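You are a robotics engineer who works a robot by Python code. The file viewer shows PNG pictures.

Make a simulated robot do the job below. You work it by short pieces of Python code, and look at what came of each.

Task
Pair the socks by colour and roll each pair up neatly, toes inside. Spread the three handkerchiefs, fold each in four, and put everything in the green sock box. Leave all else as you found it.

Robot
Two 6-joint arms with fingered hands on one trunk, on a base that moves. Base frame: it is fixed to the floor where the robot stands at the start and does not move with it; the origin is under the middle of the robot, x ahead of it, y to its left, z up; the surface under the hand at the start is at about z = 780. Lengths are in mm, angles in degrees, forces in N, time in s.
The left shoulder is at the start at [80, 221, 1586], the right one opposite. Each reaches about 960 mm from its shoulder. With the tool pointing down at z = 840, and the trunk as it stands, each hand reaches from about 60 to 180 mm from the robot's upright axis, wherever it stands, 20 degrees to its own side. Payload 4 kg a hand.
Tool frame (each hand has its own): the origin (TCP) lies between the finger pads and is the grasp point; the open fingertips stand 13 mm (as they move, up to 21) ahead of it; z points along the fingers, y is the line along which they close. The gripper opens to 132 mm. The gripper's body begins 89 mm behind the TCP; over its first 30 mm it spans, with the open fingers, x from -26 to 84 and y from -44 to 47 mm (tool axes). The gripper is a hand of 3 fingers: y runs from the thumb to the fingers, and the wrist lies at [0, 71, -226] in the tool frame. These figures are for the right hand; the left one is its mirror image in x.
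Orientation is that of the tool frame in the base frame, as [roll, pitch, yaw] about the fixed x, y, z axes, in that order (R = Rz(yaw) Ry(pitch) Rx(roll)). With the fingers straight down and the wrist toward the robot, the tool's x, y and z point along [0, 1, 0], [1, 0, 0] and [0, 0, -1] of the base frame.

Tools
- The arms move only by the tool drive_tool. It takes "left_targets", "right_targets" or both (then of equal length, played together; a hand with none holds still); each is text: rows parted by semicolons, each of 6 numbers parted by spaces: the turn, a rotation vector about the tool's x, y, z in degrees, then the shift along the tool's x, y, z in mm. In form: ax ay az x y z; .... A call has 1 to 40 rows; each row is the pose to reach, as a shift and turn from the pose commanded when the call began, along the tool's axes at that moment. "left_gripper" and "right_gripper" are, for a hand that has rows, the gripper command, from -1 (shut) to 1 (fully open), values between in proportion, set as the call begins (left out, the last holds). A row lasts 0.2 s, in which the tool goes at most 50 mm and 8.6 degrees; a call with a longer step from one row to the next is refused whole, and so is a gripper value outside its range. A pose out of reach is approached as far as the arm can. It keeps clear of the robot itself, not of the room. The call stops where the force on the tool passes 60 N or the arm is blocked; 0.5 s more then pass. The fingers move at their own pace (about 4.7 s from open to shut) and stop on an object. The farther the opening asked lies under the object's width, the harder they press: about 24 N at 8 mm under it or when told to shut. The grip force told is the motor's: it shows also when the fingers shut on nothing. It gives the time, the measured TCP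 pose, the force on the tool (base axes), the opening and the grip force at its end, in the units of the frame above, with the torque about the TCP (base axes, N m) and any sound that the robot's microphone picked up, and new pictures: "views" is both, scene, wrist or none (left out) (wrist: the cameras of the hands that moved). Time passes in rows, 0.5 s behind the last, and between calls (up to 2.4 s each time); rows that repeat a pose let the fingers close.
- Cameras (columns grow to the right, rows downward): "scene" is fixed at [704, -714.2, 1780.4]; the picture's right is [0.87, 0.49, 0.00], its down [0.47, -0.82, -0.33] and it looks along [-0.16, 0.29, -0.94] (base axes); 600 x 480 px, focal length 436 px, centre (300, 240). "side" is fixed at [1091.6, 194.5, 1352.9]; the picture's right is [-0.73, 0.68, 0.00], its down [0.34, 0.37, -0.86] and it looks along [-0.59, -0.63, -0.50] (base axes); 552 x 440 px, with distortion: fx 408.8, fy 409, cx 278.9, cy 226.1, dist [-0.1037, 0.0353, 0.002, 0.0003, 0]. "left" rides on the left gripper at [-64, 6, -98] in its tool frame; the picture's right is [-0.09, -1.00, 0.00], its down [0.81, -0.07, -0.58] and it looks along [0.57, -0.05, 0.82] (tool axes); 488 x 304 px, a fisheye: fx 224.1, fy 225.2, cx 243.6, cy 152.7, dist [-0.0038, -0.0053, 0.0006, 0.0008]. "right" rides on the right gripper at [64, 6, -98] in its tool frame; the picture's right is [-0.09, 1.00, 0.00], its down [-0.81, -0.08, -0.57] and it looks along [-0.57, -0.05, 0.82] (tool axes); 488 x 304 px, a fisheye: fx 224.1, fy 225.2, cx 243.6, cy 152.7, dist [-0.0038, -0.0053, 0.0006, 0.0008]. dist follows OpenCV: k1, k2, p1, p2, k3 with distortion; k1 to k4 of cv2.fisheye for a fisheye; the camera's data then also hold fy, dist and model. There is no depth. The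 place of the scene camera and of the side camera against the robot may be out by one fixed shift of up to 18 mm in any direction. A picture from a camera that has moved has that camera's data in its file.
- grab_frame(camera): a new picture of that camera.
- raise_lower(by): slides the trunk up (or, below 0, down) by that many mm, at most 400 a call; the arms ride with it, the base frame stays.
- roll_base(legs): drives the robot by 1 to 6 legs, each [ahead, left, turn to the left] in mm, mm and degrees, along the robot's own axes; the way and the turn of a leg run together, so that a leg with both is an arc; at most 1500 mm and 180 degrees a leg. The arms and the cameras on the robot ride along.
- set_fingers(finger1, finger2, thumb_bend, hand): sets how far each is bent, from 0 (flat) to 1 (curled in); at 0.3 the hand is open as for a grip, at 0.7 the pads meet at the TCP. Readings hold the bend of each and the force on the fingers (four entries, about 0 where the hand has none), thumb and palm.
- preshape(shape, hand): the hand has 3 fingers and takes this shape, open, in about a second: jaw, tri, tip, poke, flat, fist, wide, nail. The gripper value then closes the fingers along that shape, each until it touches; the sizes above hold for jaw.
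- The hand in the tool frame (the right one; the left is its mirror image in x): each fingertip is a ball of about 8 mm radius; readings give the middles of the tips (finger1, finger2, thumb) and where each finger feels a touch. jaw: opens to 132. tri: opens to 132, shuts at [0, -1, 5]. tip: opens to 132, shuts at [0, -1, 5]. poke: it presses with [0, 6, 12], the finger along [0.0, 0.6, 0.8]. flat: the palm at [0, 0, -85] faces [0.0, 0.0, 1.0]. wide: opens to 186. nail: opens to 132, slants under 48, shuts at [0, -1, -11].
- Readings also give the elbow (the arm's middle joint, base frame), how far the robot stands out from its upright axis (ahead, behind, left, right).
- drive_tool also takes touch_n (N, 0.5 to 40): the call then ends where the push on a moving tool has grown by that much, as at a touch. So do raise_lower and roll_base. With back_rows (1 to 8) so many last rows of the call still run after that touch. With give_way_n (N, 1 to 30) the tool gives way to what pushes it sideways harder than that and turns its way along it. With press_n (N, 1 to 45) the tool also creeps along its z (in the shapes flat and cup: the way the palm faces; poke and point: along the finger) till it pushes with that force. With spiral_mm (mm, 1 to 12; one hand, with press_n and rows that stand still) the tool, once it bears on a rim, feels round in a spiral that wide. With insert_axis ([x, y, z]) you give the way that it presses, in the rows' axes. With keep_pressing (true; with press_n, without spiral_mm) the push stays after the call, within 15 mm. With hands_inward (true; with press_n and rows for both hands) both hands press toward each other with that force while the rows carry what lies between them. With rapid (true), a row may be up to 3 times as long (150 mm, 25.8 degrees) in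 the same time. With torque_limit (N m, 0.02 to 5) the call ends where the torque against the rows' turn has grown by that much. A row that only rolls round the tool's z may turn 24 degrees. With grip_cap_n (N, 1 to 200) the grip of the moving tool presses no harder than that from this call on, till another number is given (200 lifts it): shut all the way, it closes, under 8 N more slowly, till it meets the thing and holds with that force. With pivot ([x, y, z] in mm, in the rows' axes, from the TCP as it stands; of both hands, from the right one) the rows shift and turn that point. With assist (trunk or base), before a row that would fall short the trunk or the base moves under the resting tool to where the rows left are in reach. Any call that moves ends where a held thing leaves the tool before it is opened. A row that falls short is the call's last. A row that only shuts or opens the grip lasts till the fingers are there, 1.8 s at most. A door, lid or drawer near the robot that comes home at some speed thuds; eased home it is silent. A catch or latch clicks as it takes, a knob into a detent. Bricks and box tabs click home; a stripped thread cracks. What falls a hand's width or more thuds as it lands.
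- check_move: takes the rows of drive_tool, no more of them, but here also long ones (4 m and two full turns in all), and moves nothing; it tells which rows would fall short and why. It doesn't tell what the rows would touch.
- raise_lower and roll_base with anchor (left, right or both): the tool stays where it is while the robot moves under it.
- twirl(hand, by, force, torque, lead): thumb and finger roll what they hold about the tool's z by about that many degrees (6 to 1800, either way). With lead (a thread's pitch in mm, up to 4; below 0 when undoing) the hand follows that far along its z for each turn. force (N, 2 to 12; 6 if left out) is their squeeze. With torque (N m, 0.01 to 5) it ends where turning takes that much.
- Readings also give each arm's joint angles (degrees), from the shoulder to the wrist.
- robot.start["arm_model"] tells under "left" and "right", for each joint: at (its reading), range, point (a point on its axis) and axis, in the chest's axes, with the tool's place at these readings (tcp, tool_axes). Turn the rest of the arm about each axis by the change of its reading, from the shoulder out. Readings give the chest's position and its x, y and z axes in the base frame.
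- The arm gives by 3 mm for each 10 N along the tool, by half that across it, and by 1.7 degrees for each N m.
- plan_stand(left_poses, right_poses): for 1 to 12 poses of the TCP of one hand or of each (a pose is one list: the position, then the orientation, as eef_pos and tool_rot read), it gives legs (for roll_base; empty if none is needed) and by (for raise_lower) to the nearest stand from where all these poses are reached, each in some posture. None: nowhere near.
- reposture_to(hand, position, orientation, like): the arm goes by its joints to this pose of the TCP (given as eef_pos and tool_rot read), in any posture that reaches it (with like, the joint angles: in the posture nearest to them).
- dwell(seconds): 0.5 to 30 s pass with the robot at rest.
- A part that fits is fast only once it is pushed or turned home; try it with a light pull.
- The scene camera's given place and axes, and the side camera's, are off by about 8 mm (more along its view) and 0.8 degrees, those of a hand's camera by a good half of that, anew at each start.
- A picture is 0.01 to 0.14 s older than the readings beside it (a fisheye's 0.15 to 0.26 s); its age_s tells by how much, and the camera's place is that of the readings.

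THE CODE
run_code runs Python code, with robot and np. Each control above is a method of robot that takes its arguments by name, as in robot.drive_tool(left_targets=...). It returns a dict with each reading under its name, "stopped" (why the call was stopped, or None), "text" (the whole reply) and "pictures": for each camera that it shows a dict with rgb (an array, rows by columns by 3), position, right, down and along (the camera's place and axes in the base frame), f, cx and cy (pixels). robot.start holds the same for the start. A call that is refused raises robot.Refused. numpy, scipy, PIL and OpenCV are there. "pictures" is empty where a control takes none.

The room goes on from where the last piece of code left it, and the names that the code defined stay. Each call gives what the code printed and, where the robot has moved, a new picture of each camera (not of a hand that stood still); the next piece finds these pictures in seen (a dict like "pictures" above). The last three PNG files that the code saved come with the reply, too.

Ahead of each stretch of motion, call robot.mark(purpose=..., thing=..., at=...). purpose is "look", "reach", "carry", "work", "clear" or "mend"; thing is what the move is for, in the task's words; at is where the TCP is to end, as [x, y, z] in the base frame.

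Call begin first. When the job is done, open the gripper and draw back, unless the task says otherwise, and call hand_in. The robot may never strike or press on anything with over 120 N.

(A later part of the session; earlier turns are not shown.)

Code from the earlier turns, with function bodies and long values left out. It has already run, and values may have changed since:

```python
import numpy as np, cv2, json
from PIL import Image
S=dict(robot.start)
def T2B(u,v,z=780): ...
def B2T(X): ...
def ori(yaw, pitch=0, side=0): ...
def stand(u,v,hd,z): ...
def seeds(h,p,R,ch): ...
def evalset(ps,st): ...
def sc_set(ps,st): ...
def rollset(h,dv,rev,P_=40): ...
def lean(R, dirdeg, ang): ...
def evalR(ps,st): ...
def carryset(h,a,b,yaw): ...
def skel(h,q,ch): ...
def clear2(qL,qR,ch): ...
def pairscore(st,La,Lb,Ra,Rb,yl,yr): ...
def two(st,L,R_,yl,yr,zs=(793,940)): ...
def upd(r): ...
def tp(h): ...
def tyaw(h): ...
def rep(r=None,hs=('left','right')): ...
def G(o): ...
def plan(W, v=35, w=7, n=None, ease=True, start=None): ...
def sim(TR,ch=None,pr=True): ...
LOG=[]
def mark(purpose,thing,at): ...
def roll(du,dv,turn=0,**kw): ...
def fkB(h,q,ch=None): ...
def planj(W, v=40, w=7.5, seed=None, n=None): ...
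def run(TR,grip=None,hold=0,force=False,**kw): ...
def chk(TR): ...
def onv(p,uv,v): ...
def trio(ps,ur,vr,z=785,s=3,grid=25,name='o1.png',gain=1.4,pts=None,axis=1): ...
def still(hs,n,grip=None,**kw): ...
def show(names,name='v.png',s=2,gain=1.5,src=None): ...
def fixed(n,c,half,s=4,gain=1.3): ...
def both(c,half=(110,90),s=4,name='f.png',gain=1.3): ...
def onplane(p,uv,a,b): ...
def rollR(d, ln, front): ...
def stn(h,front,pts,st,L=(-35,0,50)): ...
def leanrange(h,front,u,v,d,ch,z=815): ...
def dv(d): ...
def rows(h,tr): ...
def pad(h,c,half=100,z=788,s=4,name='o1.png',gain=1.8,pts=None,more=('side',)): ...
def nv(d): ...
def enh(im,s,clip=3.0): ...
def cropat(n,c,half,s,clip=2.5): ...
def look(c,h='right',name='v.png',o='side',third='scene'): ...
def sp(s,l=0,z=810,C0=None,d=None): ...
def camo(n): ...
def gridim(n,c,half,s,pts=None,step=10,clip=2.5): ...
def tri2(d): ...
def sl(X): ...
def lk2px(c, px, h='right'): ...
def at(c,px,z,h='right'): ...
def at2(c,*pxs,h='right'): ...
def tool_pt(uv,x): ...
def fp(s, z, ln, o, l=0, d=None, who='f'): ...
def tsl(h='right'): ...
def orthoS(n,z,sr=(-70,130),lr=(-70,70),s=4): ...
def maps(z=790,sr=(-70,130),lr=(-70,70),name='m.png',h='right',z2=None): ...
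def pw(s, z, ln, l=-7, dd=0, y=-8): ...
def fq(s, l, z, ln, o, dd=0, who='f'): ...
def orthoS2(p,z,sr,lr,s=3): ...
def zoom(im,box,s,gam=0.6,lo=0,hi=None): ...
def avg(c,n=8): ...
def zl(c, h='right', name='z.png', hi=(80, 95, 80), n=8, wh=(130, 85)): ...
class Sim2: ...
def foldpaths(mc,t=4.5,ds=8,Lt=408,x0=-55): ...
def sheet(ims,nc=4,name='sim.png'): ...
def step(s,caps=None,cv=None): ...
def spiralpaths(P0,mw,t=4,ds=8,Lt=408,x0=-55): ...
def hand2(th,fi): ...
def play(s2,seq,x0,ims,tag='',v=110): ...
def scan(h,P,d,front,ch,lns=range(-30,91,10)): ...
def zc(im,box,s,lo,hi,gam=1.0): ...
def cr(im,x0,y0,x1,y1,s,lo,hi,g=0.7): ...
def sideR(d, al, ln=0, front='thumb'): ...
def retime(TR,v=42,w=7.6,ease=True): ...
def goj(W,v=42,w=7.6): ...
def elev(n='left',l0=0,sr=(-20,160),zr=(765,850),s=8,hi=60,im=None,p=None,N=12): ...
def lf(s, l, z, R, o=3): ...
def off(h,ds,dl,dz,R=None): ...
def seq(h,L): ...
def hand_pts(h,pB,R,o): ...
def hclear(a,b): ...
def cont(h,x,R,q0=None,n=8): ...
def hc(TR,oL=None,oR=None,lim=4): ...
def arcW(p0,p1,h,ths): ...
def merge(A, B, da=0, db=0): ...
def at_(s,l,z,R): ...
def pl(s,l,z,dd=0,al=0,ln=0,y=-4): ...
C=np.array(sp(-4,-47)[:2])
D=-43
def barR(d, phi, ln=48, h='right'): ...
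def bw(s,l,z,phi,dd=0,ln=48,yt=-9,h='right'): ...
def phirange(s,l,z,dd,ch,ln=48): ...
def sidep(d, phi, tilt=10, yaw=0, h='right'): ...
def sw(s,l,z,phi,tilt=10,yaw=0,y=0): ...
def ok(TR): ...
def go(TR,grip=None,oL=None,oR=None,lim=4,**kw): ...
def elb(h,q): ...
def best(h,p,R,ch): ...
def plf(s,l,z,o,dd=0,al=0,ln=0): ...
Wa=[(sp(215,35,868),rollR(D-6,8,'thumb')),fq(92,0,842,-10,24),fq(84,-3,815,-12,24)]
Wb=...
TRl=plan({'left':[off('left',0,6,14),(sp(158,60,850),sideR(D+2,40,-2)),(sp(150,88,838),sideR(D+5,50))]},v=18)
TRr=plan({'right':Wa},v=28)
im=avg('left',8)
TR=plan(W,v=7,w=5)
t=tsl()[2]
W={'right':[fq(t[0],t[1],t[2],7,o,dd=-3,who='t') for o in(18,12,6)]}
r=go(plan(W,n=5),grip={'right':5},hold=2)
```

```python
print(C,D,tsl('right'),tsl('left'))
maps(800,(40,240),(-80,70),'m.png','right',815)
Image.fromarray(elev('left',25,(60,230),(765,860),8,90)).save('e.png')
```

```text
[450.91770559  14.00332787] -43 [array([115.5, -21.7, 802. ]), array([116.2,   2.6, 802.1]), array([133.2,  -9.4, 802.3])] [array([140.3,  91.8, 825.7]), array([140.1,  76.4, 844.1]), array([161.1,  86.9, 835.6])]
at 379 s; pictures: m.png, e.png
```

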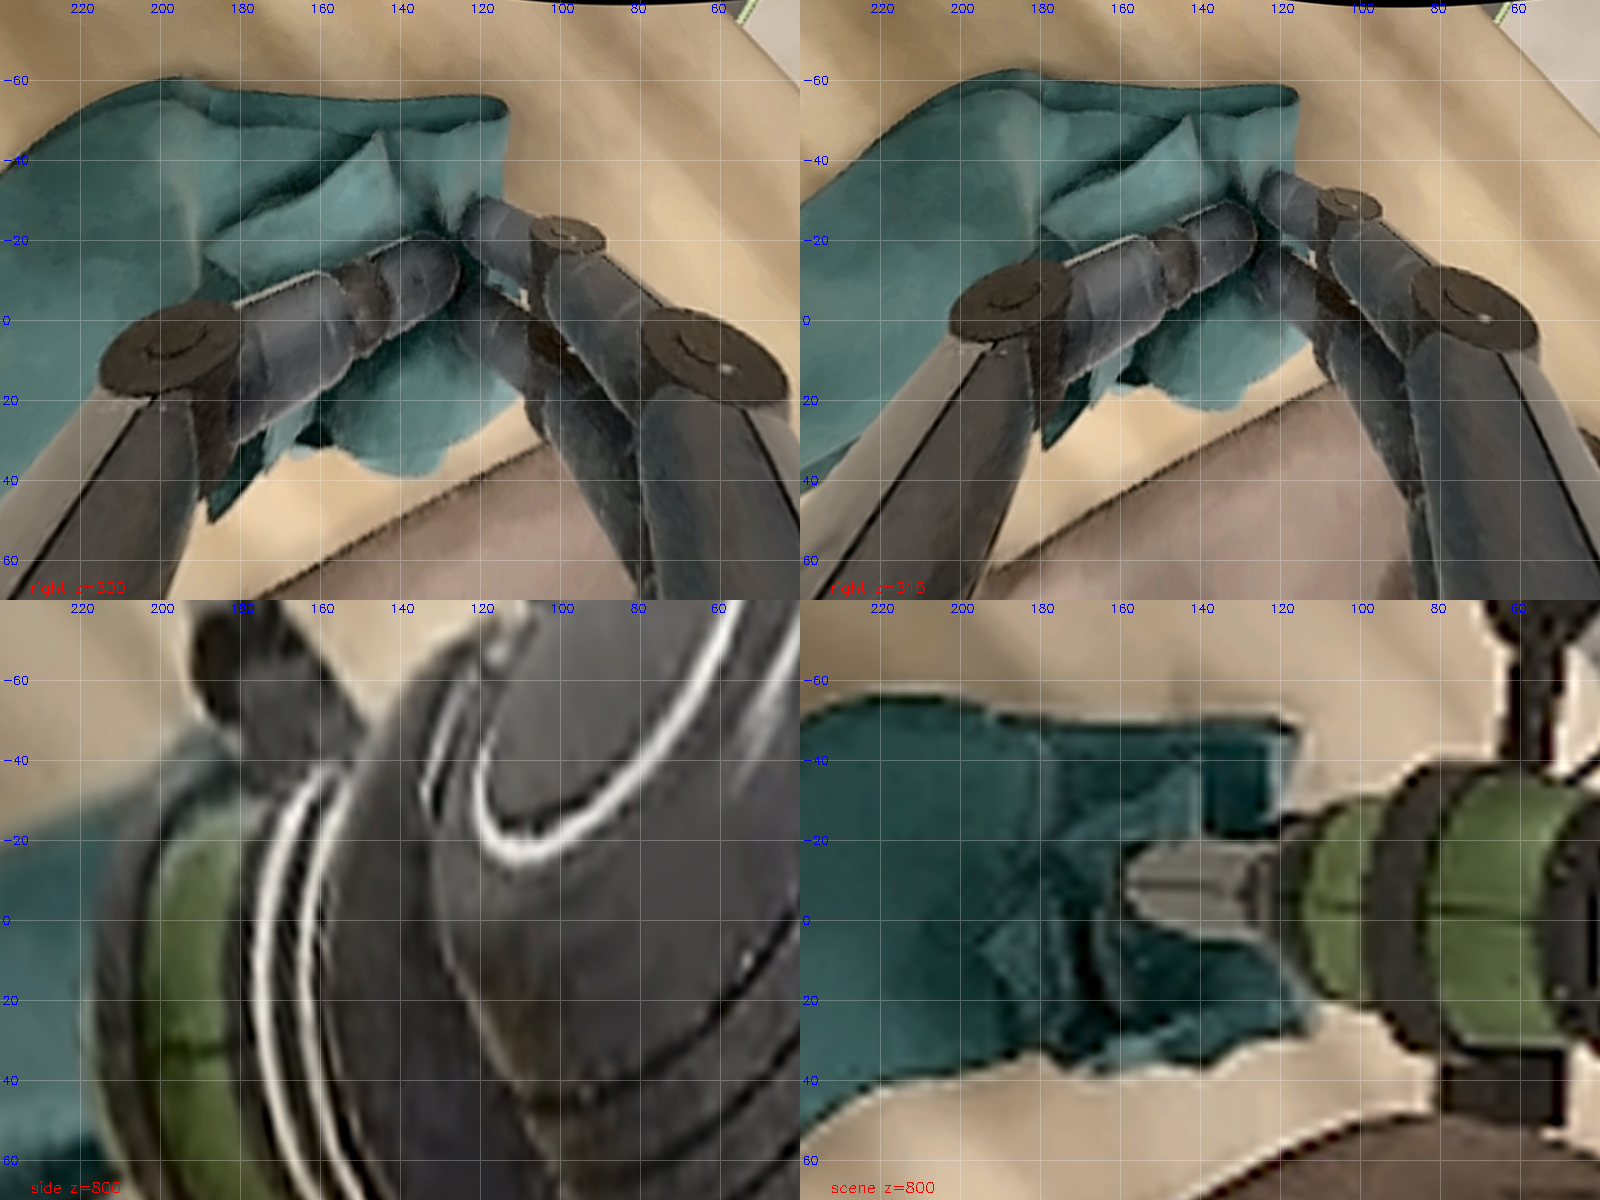

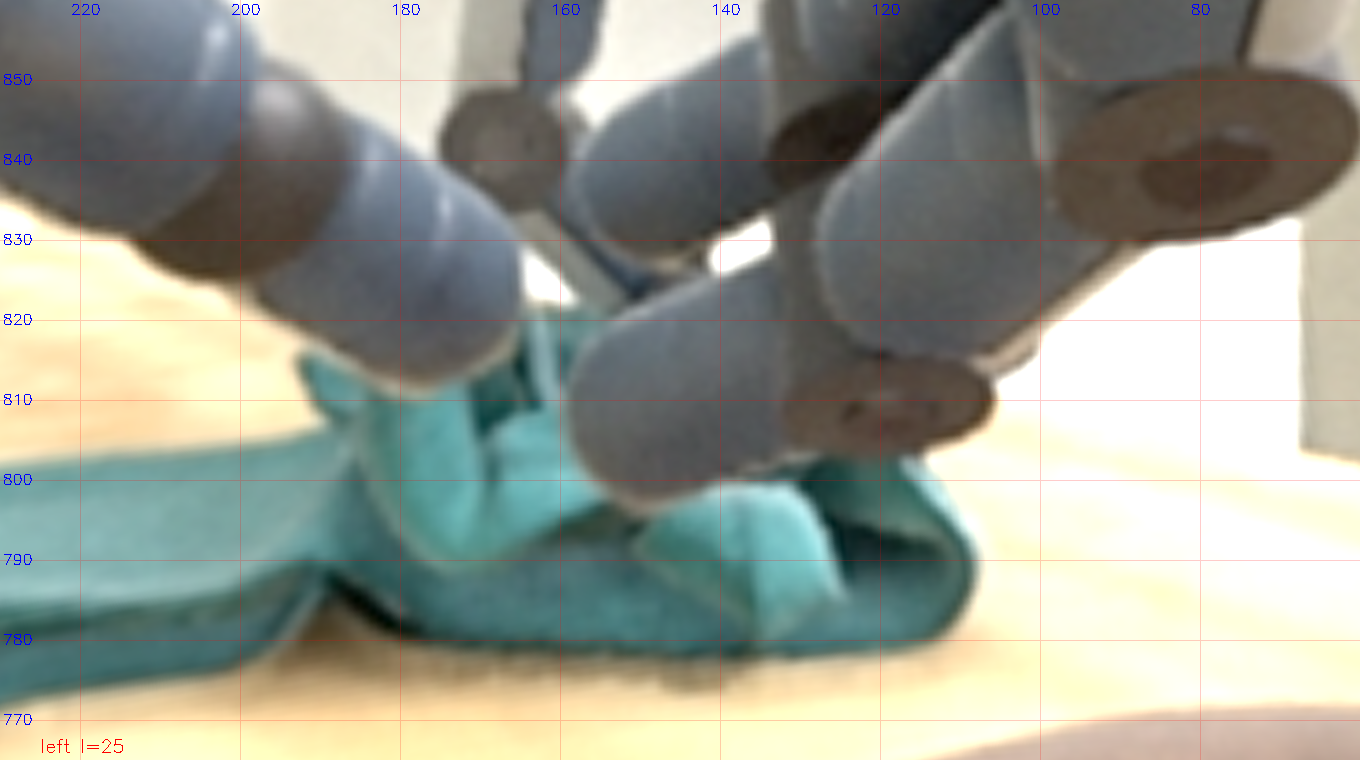

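```python
W={'right':[pw(120,822,20,l=-9)],'left':[off('left',0,0,32)]}
mark('work','teal socks: roll the toe fold forward',W['right'][-1][0])
r=go(plan(W,v=14,w=5)); rep(r)
print(tsl('right'))
maps(800,(40,240),(-80,70),'m.png','right',815)
Image.fromarray(elev('left',10,(60,230),(765,860),8,90)).save('e.png')
```

```text
hand gap [66, 67, 66, 64, 63] lowest 793
sim right 5 rows, err 0.3 margins [ 64.  35.  40. 134.  32.  87.] end [-31. -31. 107. -21. -77. -85.]
sim left 5 rows, err 0.2 margins [80. 70. 57. 96. 51. 27.] end [-27.   4.  68.  65. -64. 145.]
arm clearance 100
STOPPED: stopped in row 5 (right hand): the held thing left the tool; the commanded pose is now the measured one
  > left joints allow a turn about the tool's z of: [80.0, -20.0]
  > right joints allow a turn about the tool's z of: [70.0, -50.0]
  > stopped in row 5 (right hand): the held thing left the tool; the commanded pose is now the measured one
left T [620.7 -23.6 869.7] yaw 142 z [-0.48 -0.6  -0.64] F [ 1.2  2.6 -0.6] open 3.0 grip 0.2 tips [[-12.0, 9.0, 4.6], [11.9, 10.5, 4.7], [-0.1, -11.3, 3.4]] ff [0.0, 0.0, 0.0, 0.0, 0.0, 0.1] q [-27.   4.  68.  65. -64. 145.]
right T [528.5 -70.3 828.7] yaw 137 z [-0.25  0.23 -0.94] F [ 0.1  0.4 -1.4] open 3.6 grip 0.0 tips [[12.7, 10.4, 5.1], [-11.6, 9.8, 5.0], [0.6, -10.4, 4.3]] ff [0.0, 0.0, 0.1, 0.0, 0.0, 0.0] q [-32. -31. 107. -21. -77. -84.]
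t 380.6 chest [ 288.   -9. 1526.] [273.5, -92.2, 0.3]
[array([102.7, -21.5, 827.4]), array([103.3,   2.8, 827.3]), array([122.6,  -9.4, 821.1])]
at 381 s; pictures: scene, right, left, side, m.png, e.png
```

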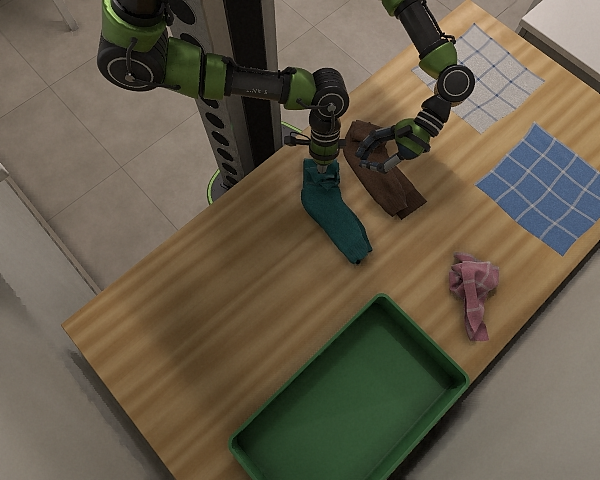

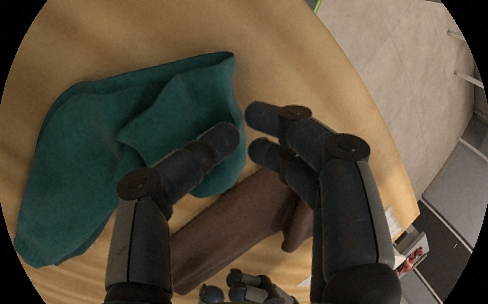

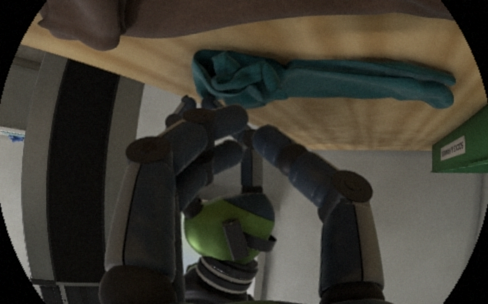

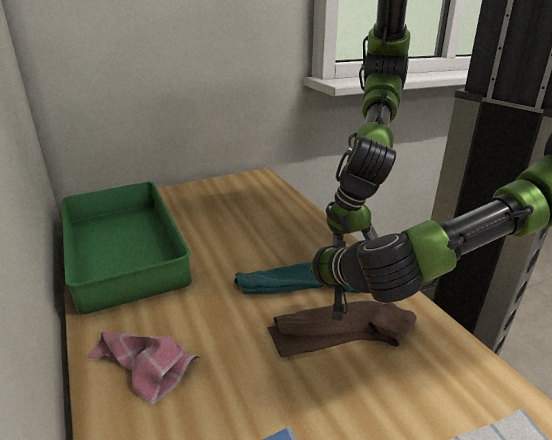

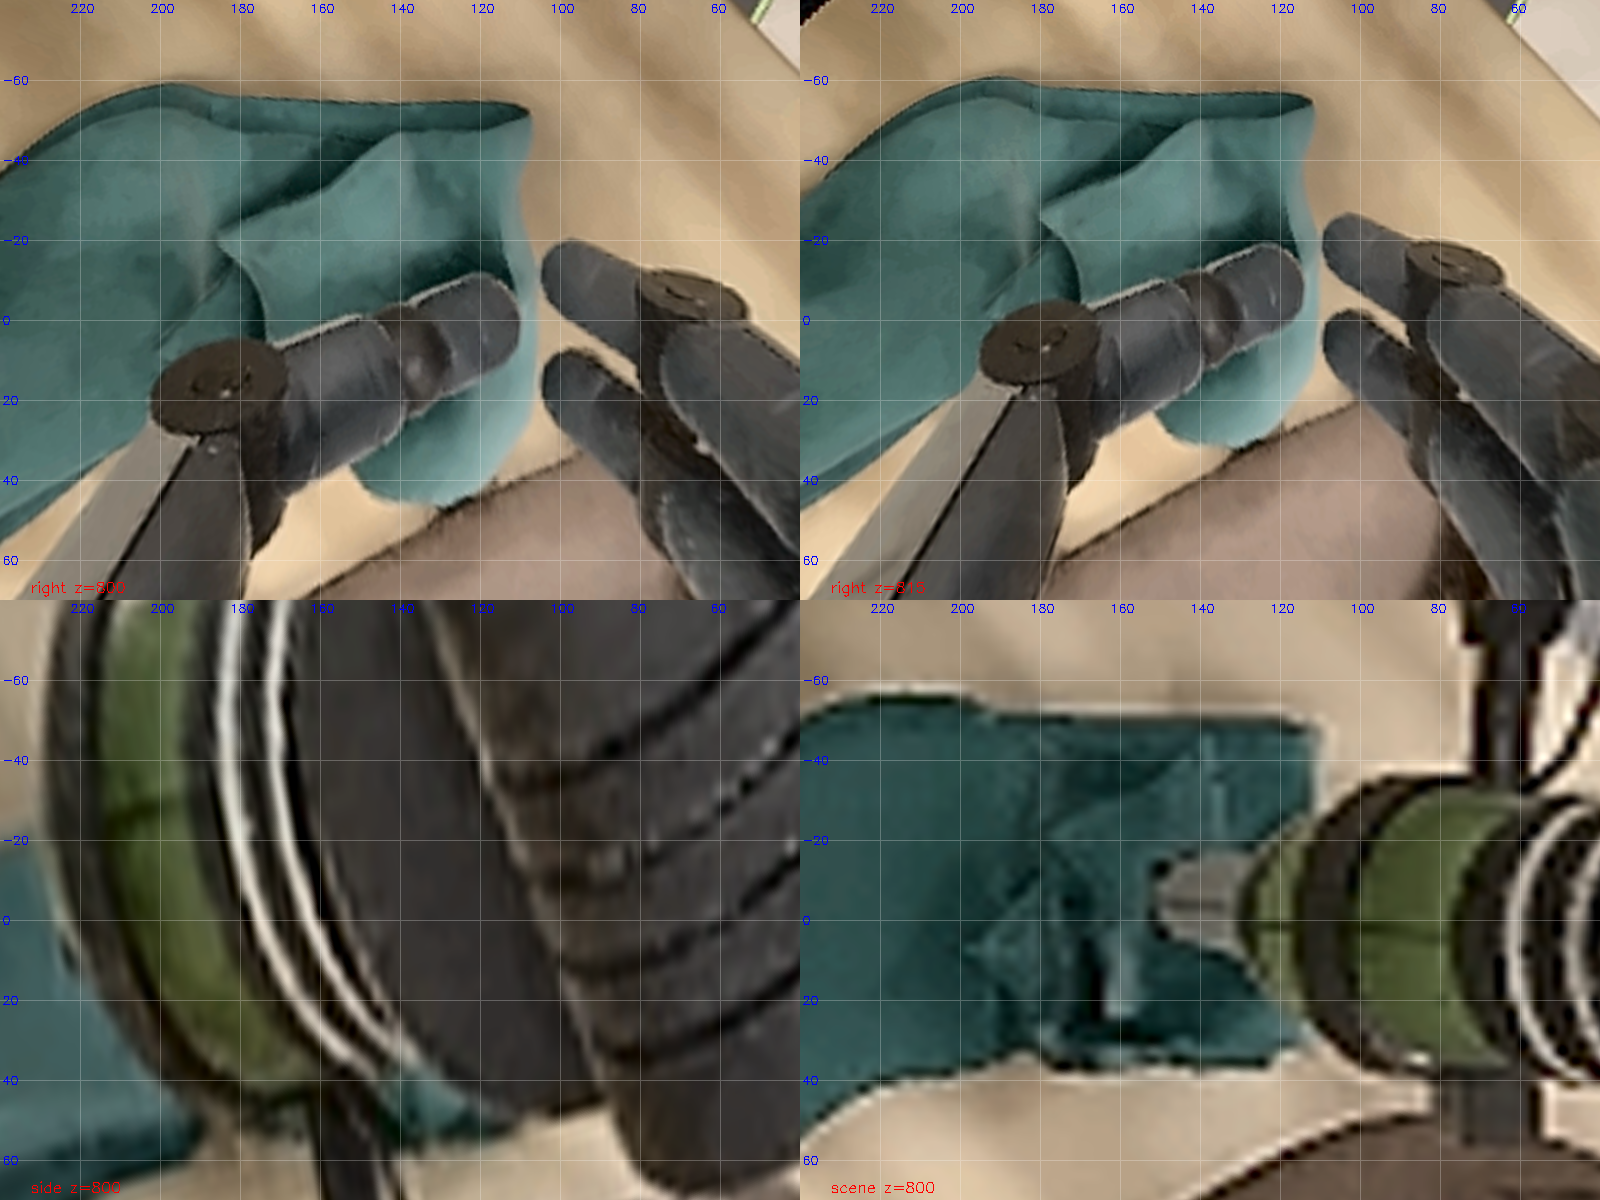

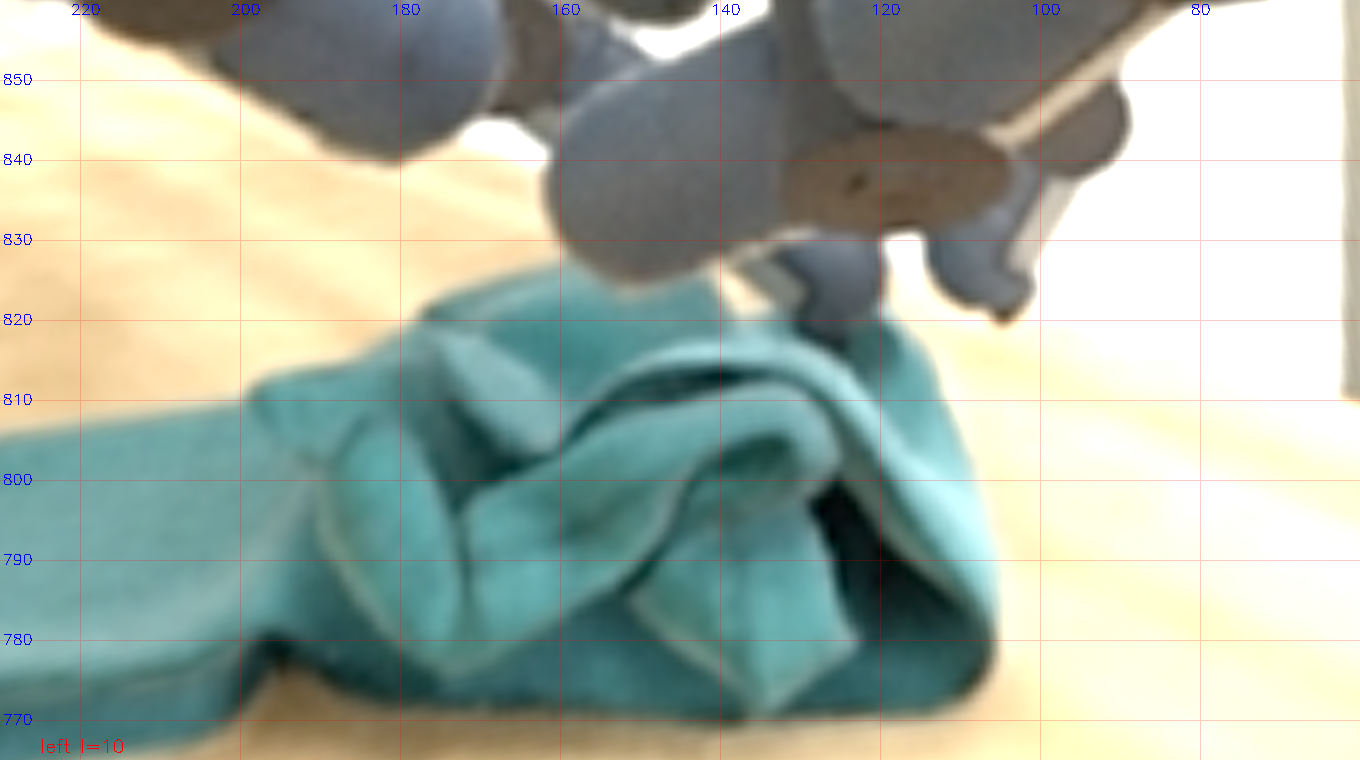

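```python
for i in range(136,145):
    print('----',i)
    for ln in LOG[i].split('\n'):
        if ln.startswith(('clock','right_opening','right_finger','right_ft_force','right_mean','right_bend','right_eef','right_shape')) or not ln.startswith(('left_','right_','trunk travel','robot x','stands out','chest ','left j','right j')): print(ln,end=' ; ')
    print()
```

```text
---- 136
clock: 359.1 ; right_eef_pos: [675.7, -399.2, 798.7] ; right_ft_force: [-1.1, -0.7, 3.6] ; right_opening: 0.0 ; right_finger_force: 24.2 ; right_shape: jaw ; right_bend: [0.71, 0.7, 0.7] ; right_finger forces: [0.1, 0.1, 0.0, 0.0, 0.0, 0.1] ; right_fingertips: [[11.7, 4.7, 6.3], [-11.5, 8.6, 5.0], [-0.2, -3.4, 3.3]] ; 
---- 137
clock: 361.6 ; right_eef_pos: [675.8, -400.6, 816.8] ; right_ft_force: [-0.1, -0.1, -0.6] ; right_opening: 20.1 ; right_finger_force: 0.0 ; right_shape: jaw ; right_bend: [0.64, 0.64, 0.64] ; right_finger forces: [0.0, 0.0, 0.0, 0.0, 0.1, 0.1] ; right_fingertips: [[12.1, 18.1, 6.0], [-12.1, 18.7, 5.0], [0.1, -18.8, 3.2]] ; 
---- 138
clock: 363.9 ; right_eef_pos: [537.5, -346.1, 861.6] ; right_ft_force: [0.3, 0.3, -1.0] ; right_opening: 0.0 ; right_finger_force: 3.0 ; right_shape: jaw ; right_bend: [0.72, 0.72, 0.72] ; right_finger forces: [0.0, 0.1, 0.0, 0.1, 0.0, 0.0] ; right_fingertips: [[12.8, 3.4, 4.7], [-12.2, 2.8, 3.2], [0.6, -5.5, 3.1]] ; right hand out of reach, approached as far as the arm can: row 9 (row 9: the arm would meet the robot's body; short by 11.0 mm and 4.0 degrees) ; 
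---- 139
clock: 368.0 ; right_eef_pos: [628.1, -357.6, 858.2] ; right_ft_force: [0.6, 0.0, -1.3] ; right_opening: 0.0 ; right_finger_force: 2.9 ; right_shape: jaw ; right_bend: [0.72, 0.72, 0.71] ; right_finger forces: [0.0, 0.0, 0.0, 0.0, 0.0, 0.1] ; right_fingertips: [[12.8, 3.4, 4.7], [-11.6, 3.3, 4.9], [0.6, -5.5, 3.1]] ; 
---- 140
clock: 370.2 ; right_eef_pos: [628.2, -357.3, 858.2] ; right_ft_force: [0.5, 0.2, -1.2] ; right_opening: 0.0 ; right_finger_force: 2.8 ; right_shape: jaw ; right_bend: [0.72, 0.72, 0.71] ; right_finger forces: [0.1, 0.1, 0.0, 0.0, 0.1, 0.0] ; right_fingertips: [[12.8, 3.4, 4.7], [-11.6, 3.3, 4.9], [0.6, -5.5, 3.1]] ; 
---- 141
clock: 374.5 ; right_eef_pos: [485.9, -205.8, 825.0] ; right_ft_force: [-0.1, -0.1, 0.6] ; right_opening: 23.4 ; right_finger_force: 0.1 ; right_shape: jaw ; right_bend: [0.62, 0.63, 0.62] ; right_finger forces: [0.1, 0.1, 0.0, 0.0, 0.0, 0.0] ; right_fingertips: [[11.7, 20.4, 6.0], [-11.7, 19.4, 5.7], [-0.5, -20.8, 4.2]] ; 
---- 142
clock: 377.2 ; right_eef_pos: [487.1, -220.6, 807.6] ; right_ft_force: [0.3, 0.9, 2.0] ; right_opening: 21.8 ; right_finger_force: 0.0 ; right_shape: jaw ; right_bend: [0.62, 0.63, 0.64] ; right_finger forces: [0.0, 0.1, 0.1, 0.0, 0.0, 0.0] ; right_fingertips: [[11.7, 20.4, 6.0], [-11.7, 19.4, 5.7], [0.5, -20.2, 4.2]] ; 
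---- 143
clock: 379.1 ; right_eef_pos: [490.8, -228.6, 806.0] ; right_ft_force: [0.3, 1.5, -0.3] ; right_mean force: [0.26, 1.33, -0.28] ; right_opening: 3.0 ; right_finger_force: 0.9 ; right_shape: jaw ; right_bend: [0.7, 0.7, 0.69] ; right_finger forces: [0.0, 0.0, 0.0, 0.1, 0.1, 0.1] ; right_fingertips: [[12.8, 8.1, 5.0], [-11.5, 8.6, 5.0], [-0.4, -8.8, 2.6]] ; 
---- 144
clock: 380.6 ; right_eef_pos: [486.0, -219.2, 828.7] ; right_ft_force: [0.2, 0.4, -1.4] ; right_opening: 3.6 ; right_finger_force: 0.0 ; right_shape: jaw ; right_bend: [0.68, 0.69, 0.69] ; right_finger forces: [0.0, 0.0, 0.1, 0.0, 0.0, 0.0] ; right_fingertips: [[12.7, 10.4, 5.1], [-11.6, 9.8, 5.0], [0.6, -10.4, 4.3]] ; stopped in row 5 (right hand): the held thing left the tool; the commanded pose is now the measured one ;
at 381 s; pictures: none, as the robot has not moved
```

```python
W={'right':[fq(92,-7,826,0,46),fq(92,-7,808,-6,46),fq(95,-7,791,-6,46)]}
mark('mend','teal socks: grip the toe fold anew',W['right'][-1][0])
TR=plan(W,v=12,w=4.5)
r=go(TR,grip={'right':46},oR=46,grip_cap_n=200); rep(r)
print(tsl('right'))
maps(800,(40,240),(-80,70),'m.png','right',815)
Image.fromarray(elev('left',10,(60,230),(765,860),8,90)).save('e.png')
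```

```text
hand gap [63, 64, 64, 65, 65, 66, 62, 56, 53, 51] lowest 781
sim right 10 rows, err 0.2 margins [ 46.  35.  40. 125.  17.  89.] end [-60. -24.  94. -39. -95. -55.]
arm clearance 97
  > right joints allow a turn about the tool's z of: [240.0, -90.0]
left T [620.7 -23.7 869.6] yaw 142 z [-0.48 -0.6  -0.64] F [ 1.3  2.5 -0.6] open 3.0 grip 0.1 tips [[-12.0, 9.0, 4.6], [11.9, 10.5, 4.7], [-0.1, -11.3, 3.4]] ff [0.0, 0.0, 0.1, 0.1, 0.0, 0.1] q [-27.   4.  68.  65. -64. 145.]
right T [537.5 -76.6 799.4] yaw 137 z [ 0.08 -0.07 -0.99] F [-0.9  0.8  2.2] open 44.9 grip 0.1 tips [[11.9, 31.1, 4.8], [-11.7, 31.2, 4.8], [-0.1, -32.1, 3.4]] ff [0.0, 0.0, 0.2, 0.1, 0.0, 0.0] q [-61. -24.  94. -39. -96. -55.]
t 383.1 chest [ 288.   -9. 1526.] [273.5, -92.2, 0.3]
[array([ 94.7, -19.2, 791.3]), array([ 94.5,   4.4, 791.3]), array([157.4,  -7.1, 799.4])]
at 384 s; pictures: scene, right, side, m.png, e.png
```

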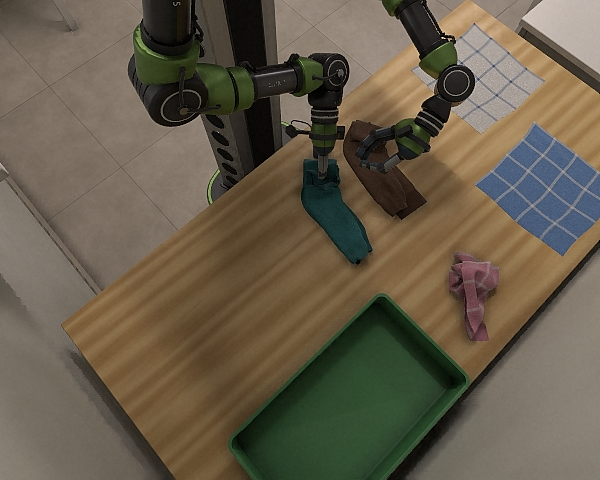

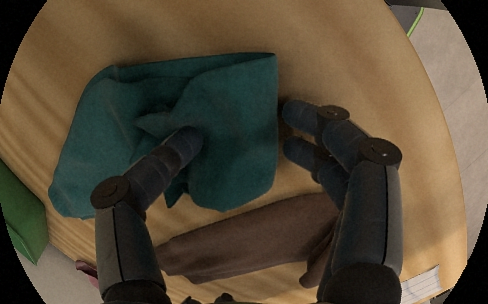

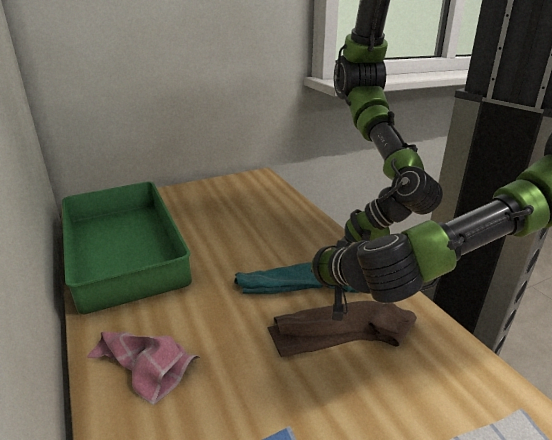

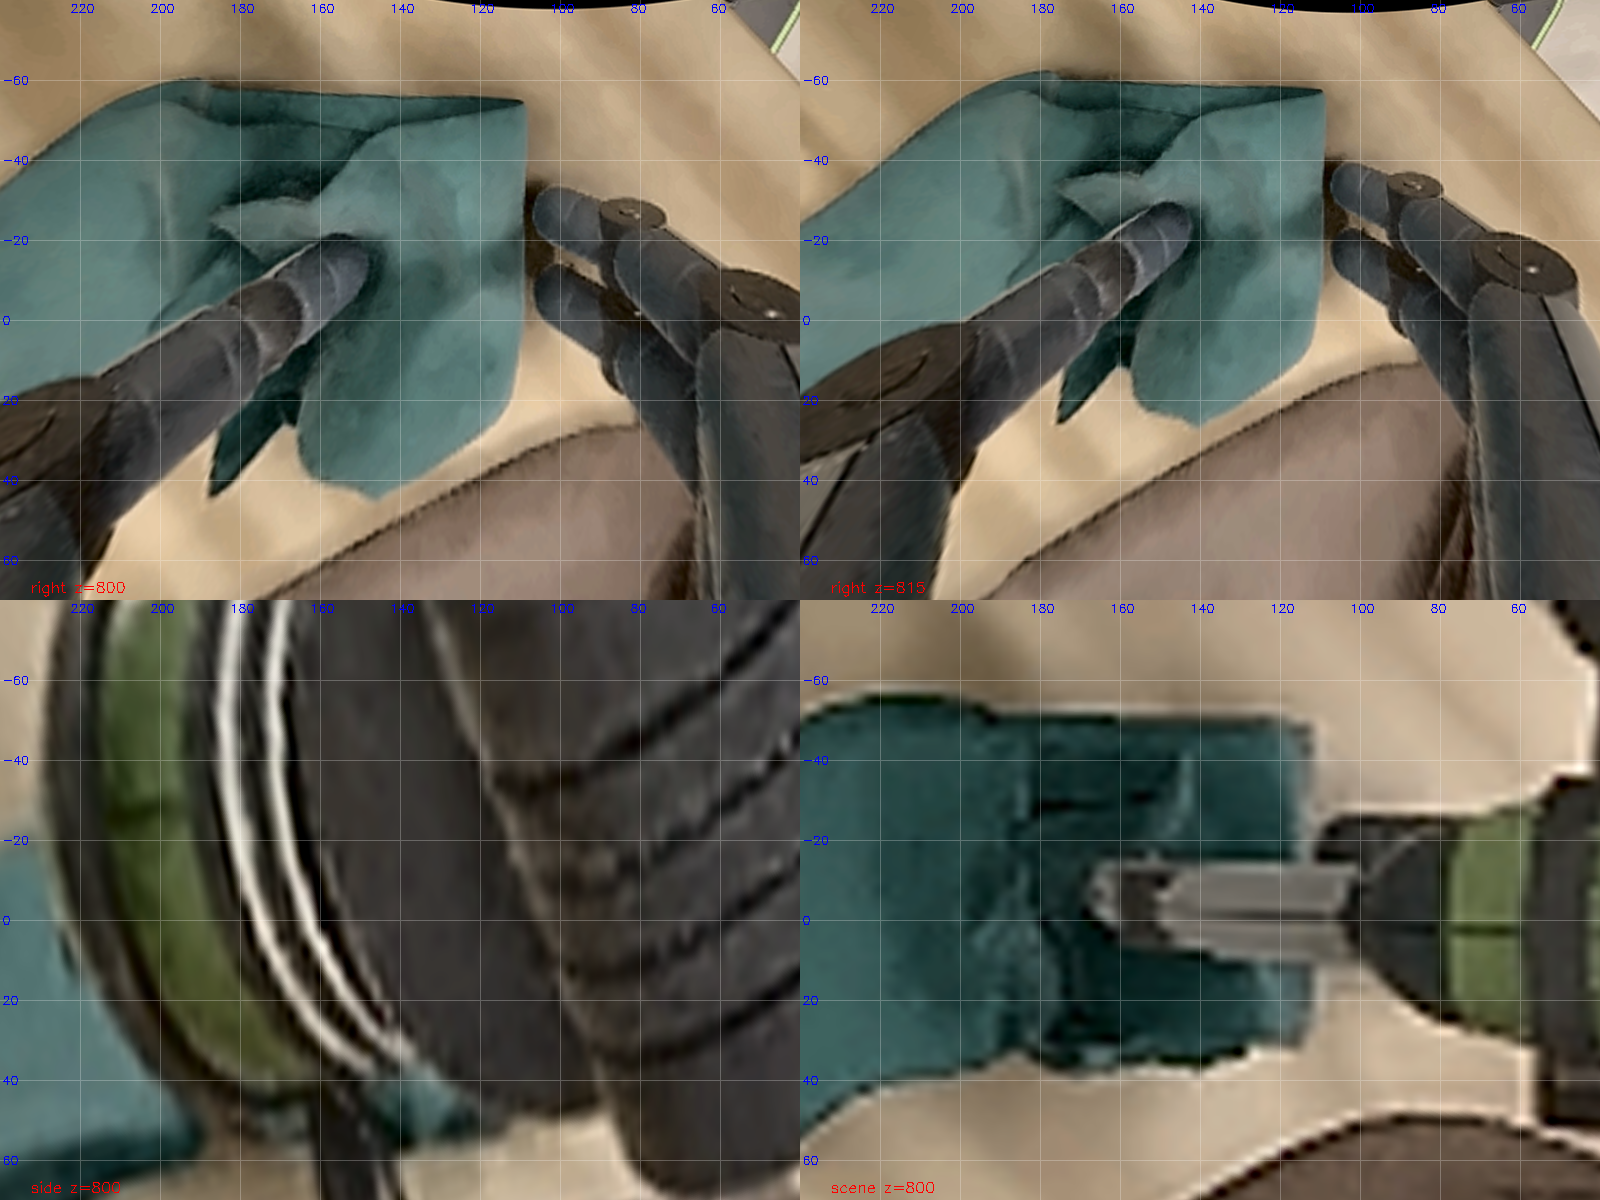

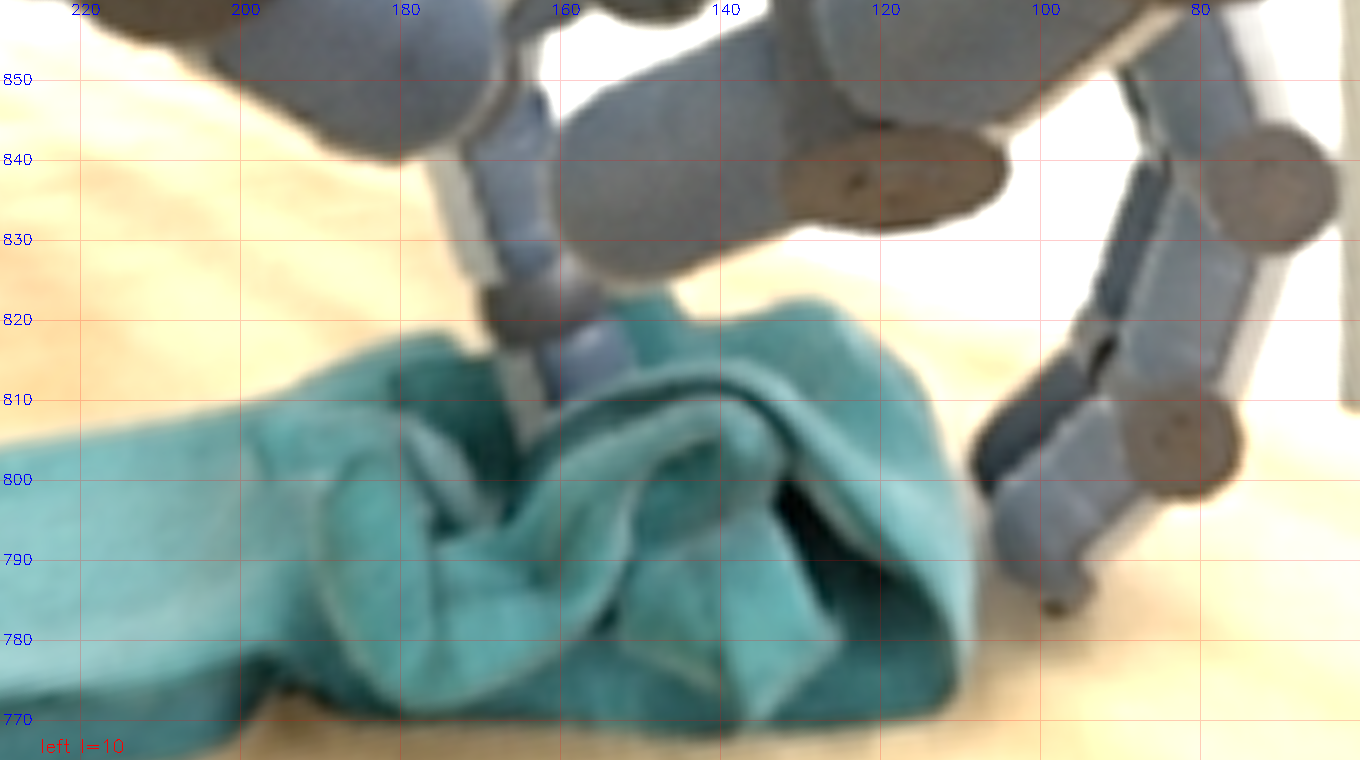

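```python
mark('reach','teal socks: clamp the toe fold',tp('right'))
r=still(['right'],2,press_n=7)
print(tsl('right'),B2T(S['right_ft_force']).round(1))
r=still(['right'],8,grip={'right':0},press_n=7); rep(r,['right'])
print(tsl('right'))
maps(800,(40,240),(-80,70),'m.png','right',815)
Image.fromarray(elev('left',10,(60,230),(765,860),8,90)).save('e.png')
```

```text
[array([ 94.9, -19. , 790. ]), array([ 94.8,   4.6, 790. ]), array([157.5,  -7. , 798.1])] [-0.6  0.7  3.4]
  > right joints allow a turn about the tool's z of: [240.0, -80.0]
right T [538.4 -76.8 797.4] yaw 137 z [ 0.08 -0.08 -0.99] F [ 0.6 -1.8  7.4] open 10.6 grip 23.8 tips [[11.5, -0.9, 3.9], [-11.4, -1.0, 2.8], [-0.7, -21.8, 3.3]] ff [0.0, 0.1, 0.0, 0.0, 0.1, 0.0] q [-61. -24.  94. -39. -96. -55.]
t 388.3 chest [ 288.   -9. 1526.] [273.5, -92.2, 0.3]
[array([127.2, -18.3, 793.6]), array([127.2,   4.6, 794.7]), array([147.9,  -6.1, 796.5])]
at 390 s; pictures: scene, right, side, m.png, e.png
```

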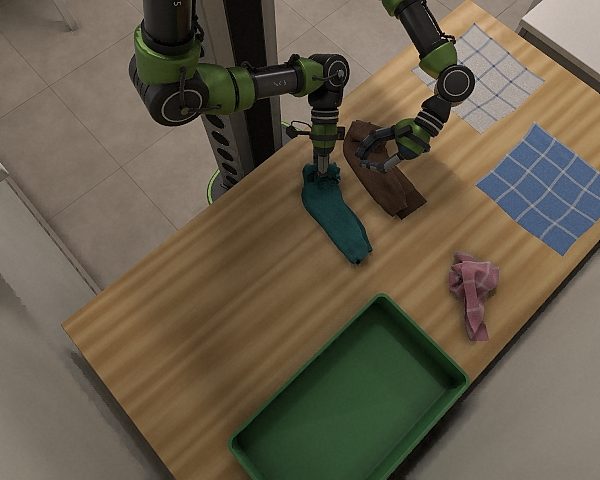

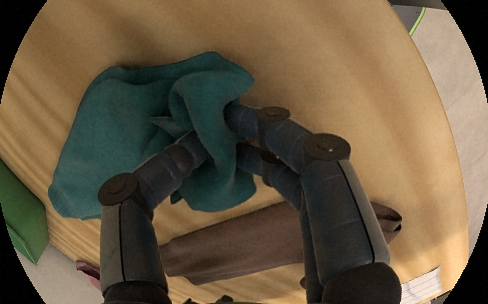

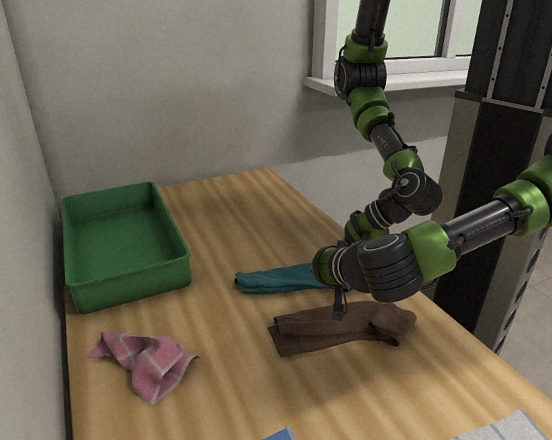

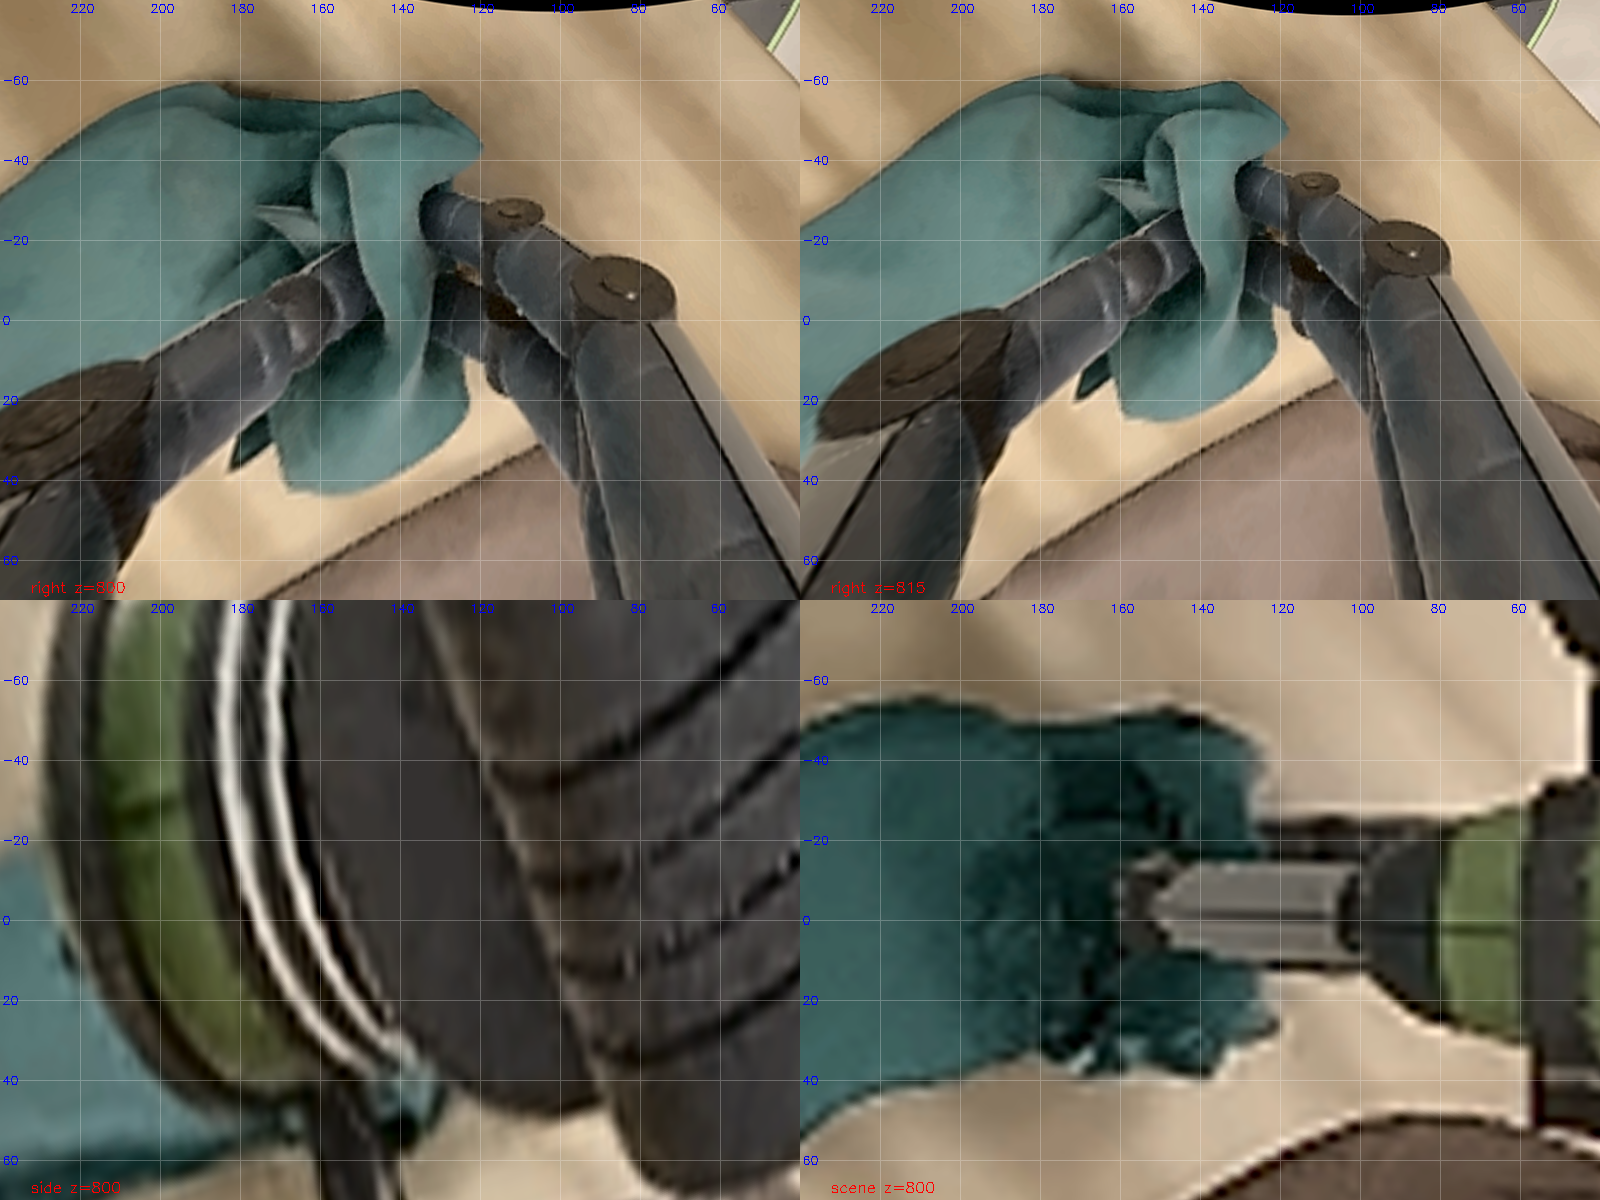

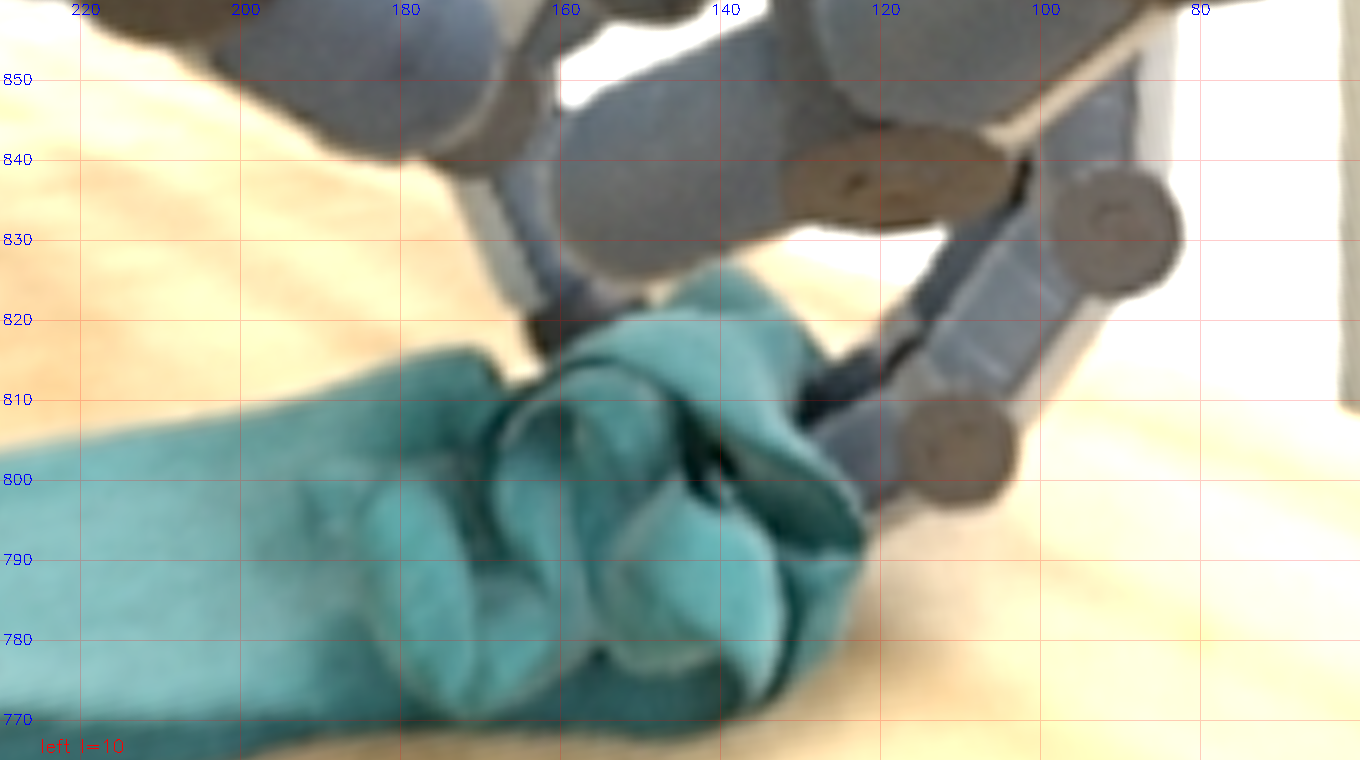

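```python
y=-11
W={'right':[pw(138,812,10,-7,0,y),pw(146,832,38,-7,4,y),pw(166,844,66,-7,10,y),pw(190,838,72,-6,17,y),pw(204,828,66,-3,20,y)]}
TR=goj(W,v=20,w=7)
print(len(TR['right']))
try:
    hc(TR); print(sim(TR), ok(TR))
except Exception as e: print(e)
```

```text
right path box [ 530. -127.  798.] [598. -74. 856.]
15
hand gap [50, 52, 57, 61, 63, 63, 60, 50, 49, 50, 51, 54, 60, 67, 67] lowest 785
sim right 15 rows, err 0.1 margins [ 50.  37.  43. 126.  18.  14.] end [  16.   -1.   71.   10.  -94. -158.]
arm clearance 91
True True
at 390 s; pictures: scene, side
```

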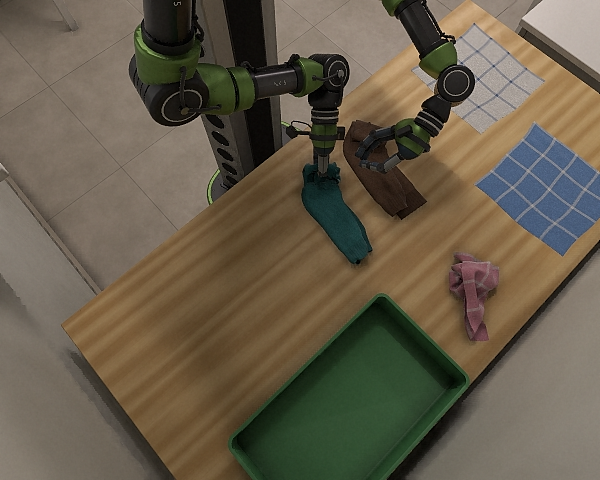

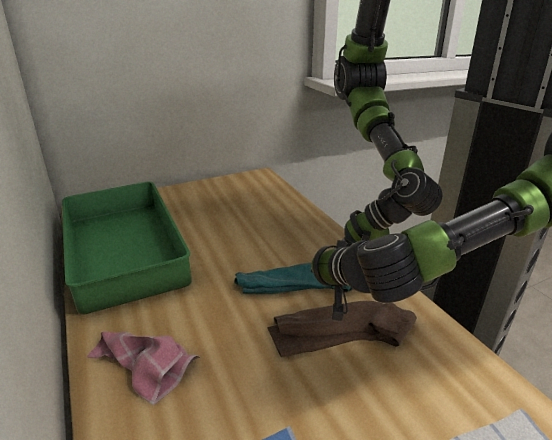

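```python
mark('work','teal socks: roll the toes in',W['right'][-1][0])
r=go(TR); rep(r,['right'])
print(tsl('right'))
maps(800,(90,290),(-70,80),'m.png','right',820)
Image.fromarray(elev('left',15,(100,280),(765,870),7,90)).save('e.png')
```

```text
hand gap [50, 52, 57, 61, 63, 63, 60, 50, 49, 50, 51, 54, 60, 67, 67] lowest 785
sim right 15 rows, err 0.1 margins [ 50.  37.  43. 126.  18.  14.] end [  16.   -1.   71.   10.  -94. -158.]
arm clearance 91
  > right joints allow a turn about the tool's z of: [70.0, -10.0]
right T [ 597.5 -127.9  837.1] yaw 157 z [-0.84  0.36 -0.4 ] F [ 0.6 -1.  -0.9] open 8.9 grip 24.2 tips [[12.2, 0.1, 5.0], [-12.1, 0.9, 5.3], [0.5, -20.1, 1.9]] ff [0.0, 0.0, 0.1, 0.1, 0.0, 0.0] q [  16.   -2.   71.   10.  -94. -159.]
t 394.6 chest [ 289.   -9. 1526.] [273.5, -92.2, 0.3]
[array([203.8, -16.9, 835.2]), array([194.9,   5.7, 835.8]), array([210.1,  -2.1, 817.9])]
at 395 s; pictures: scene, right, side, m.png, e.png
```

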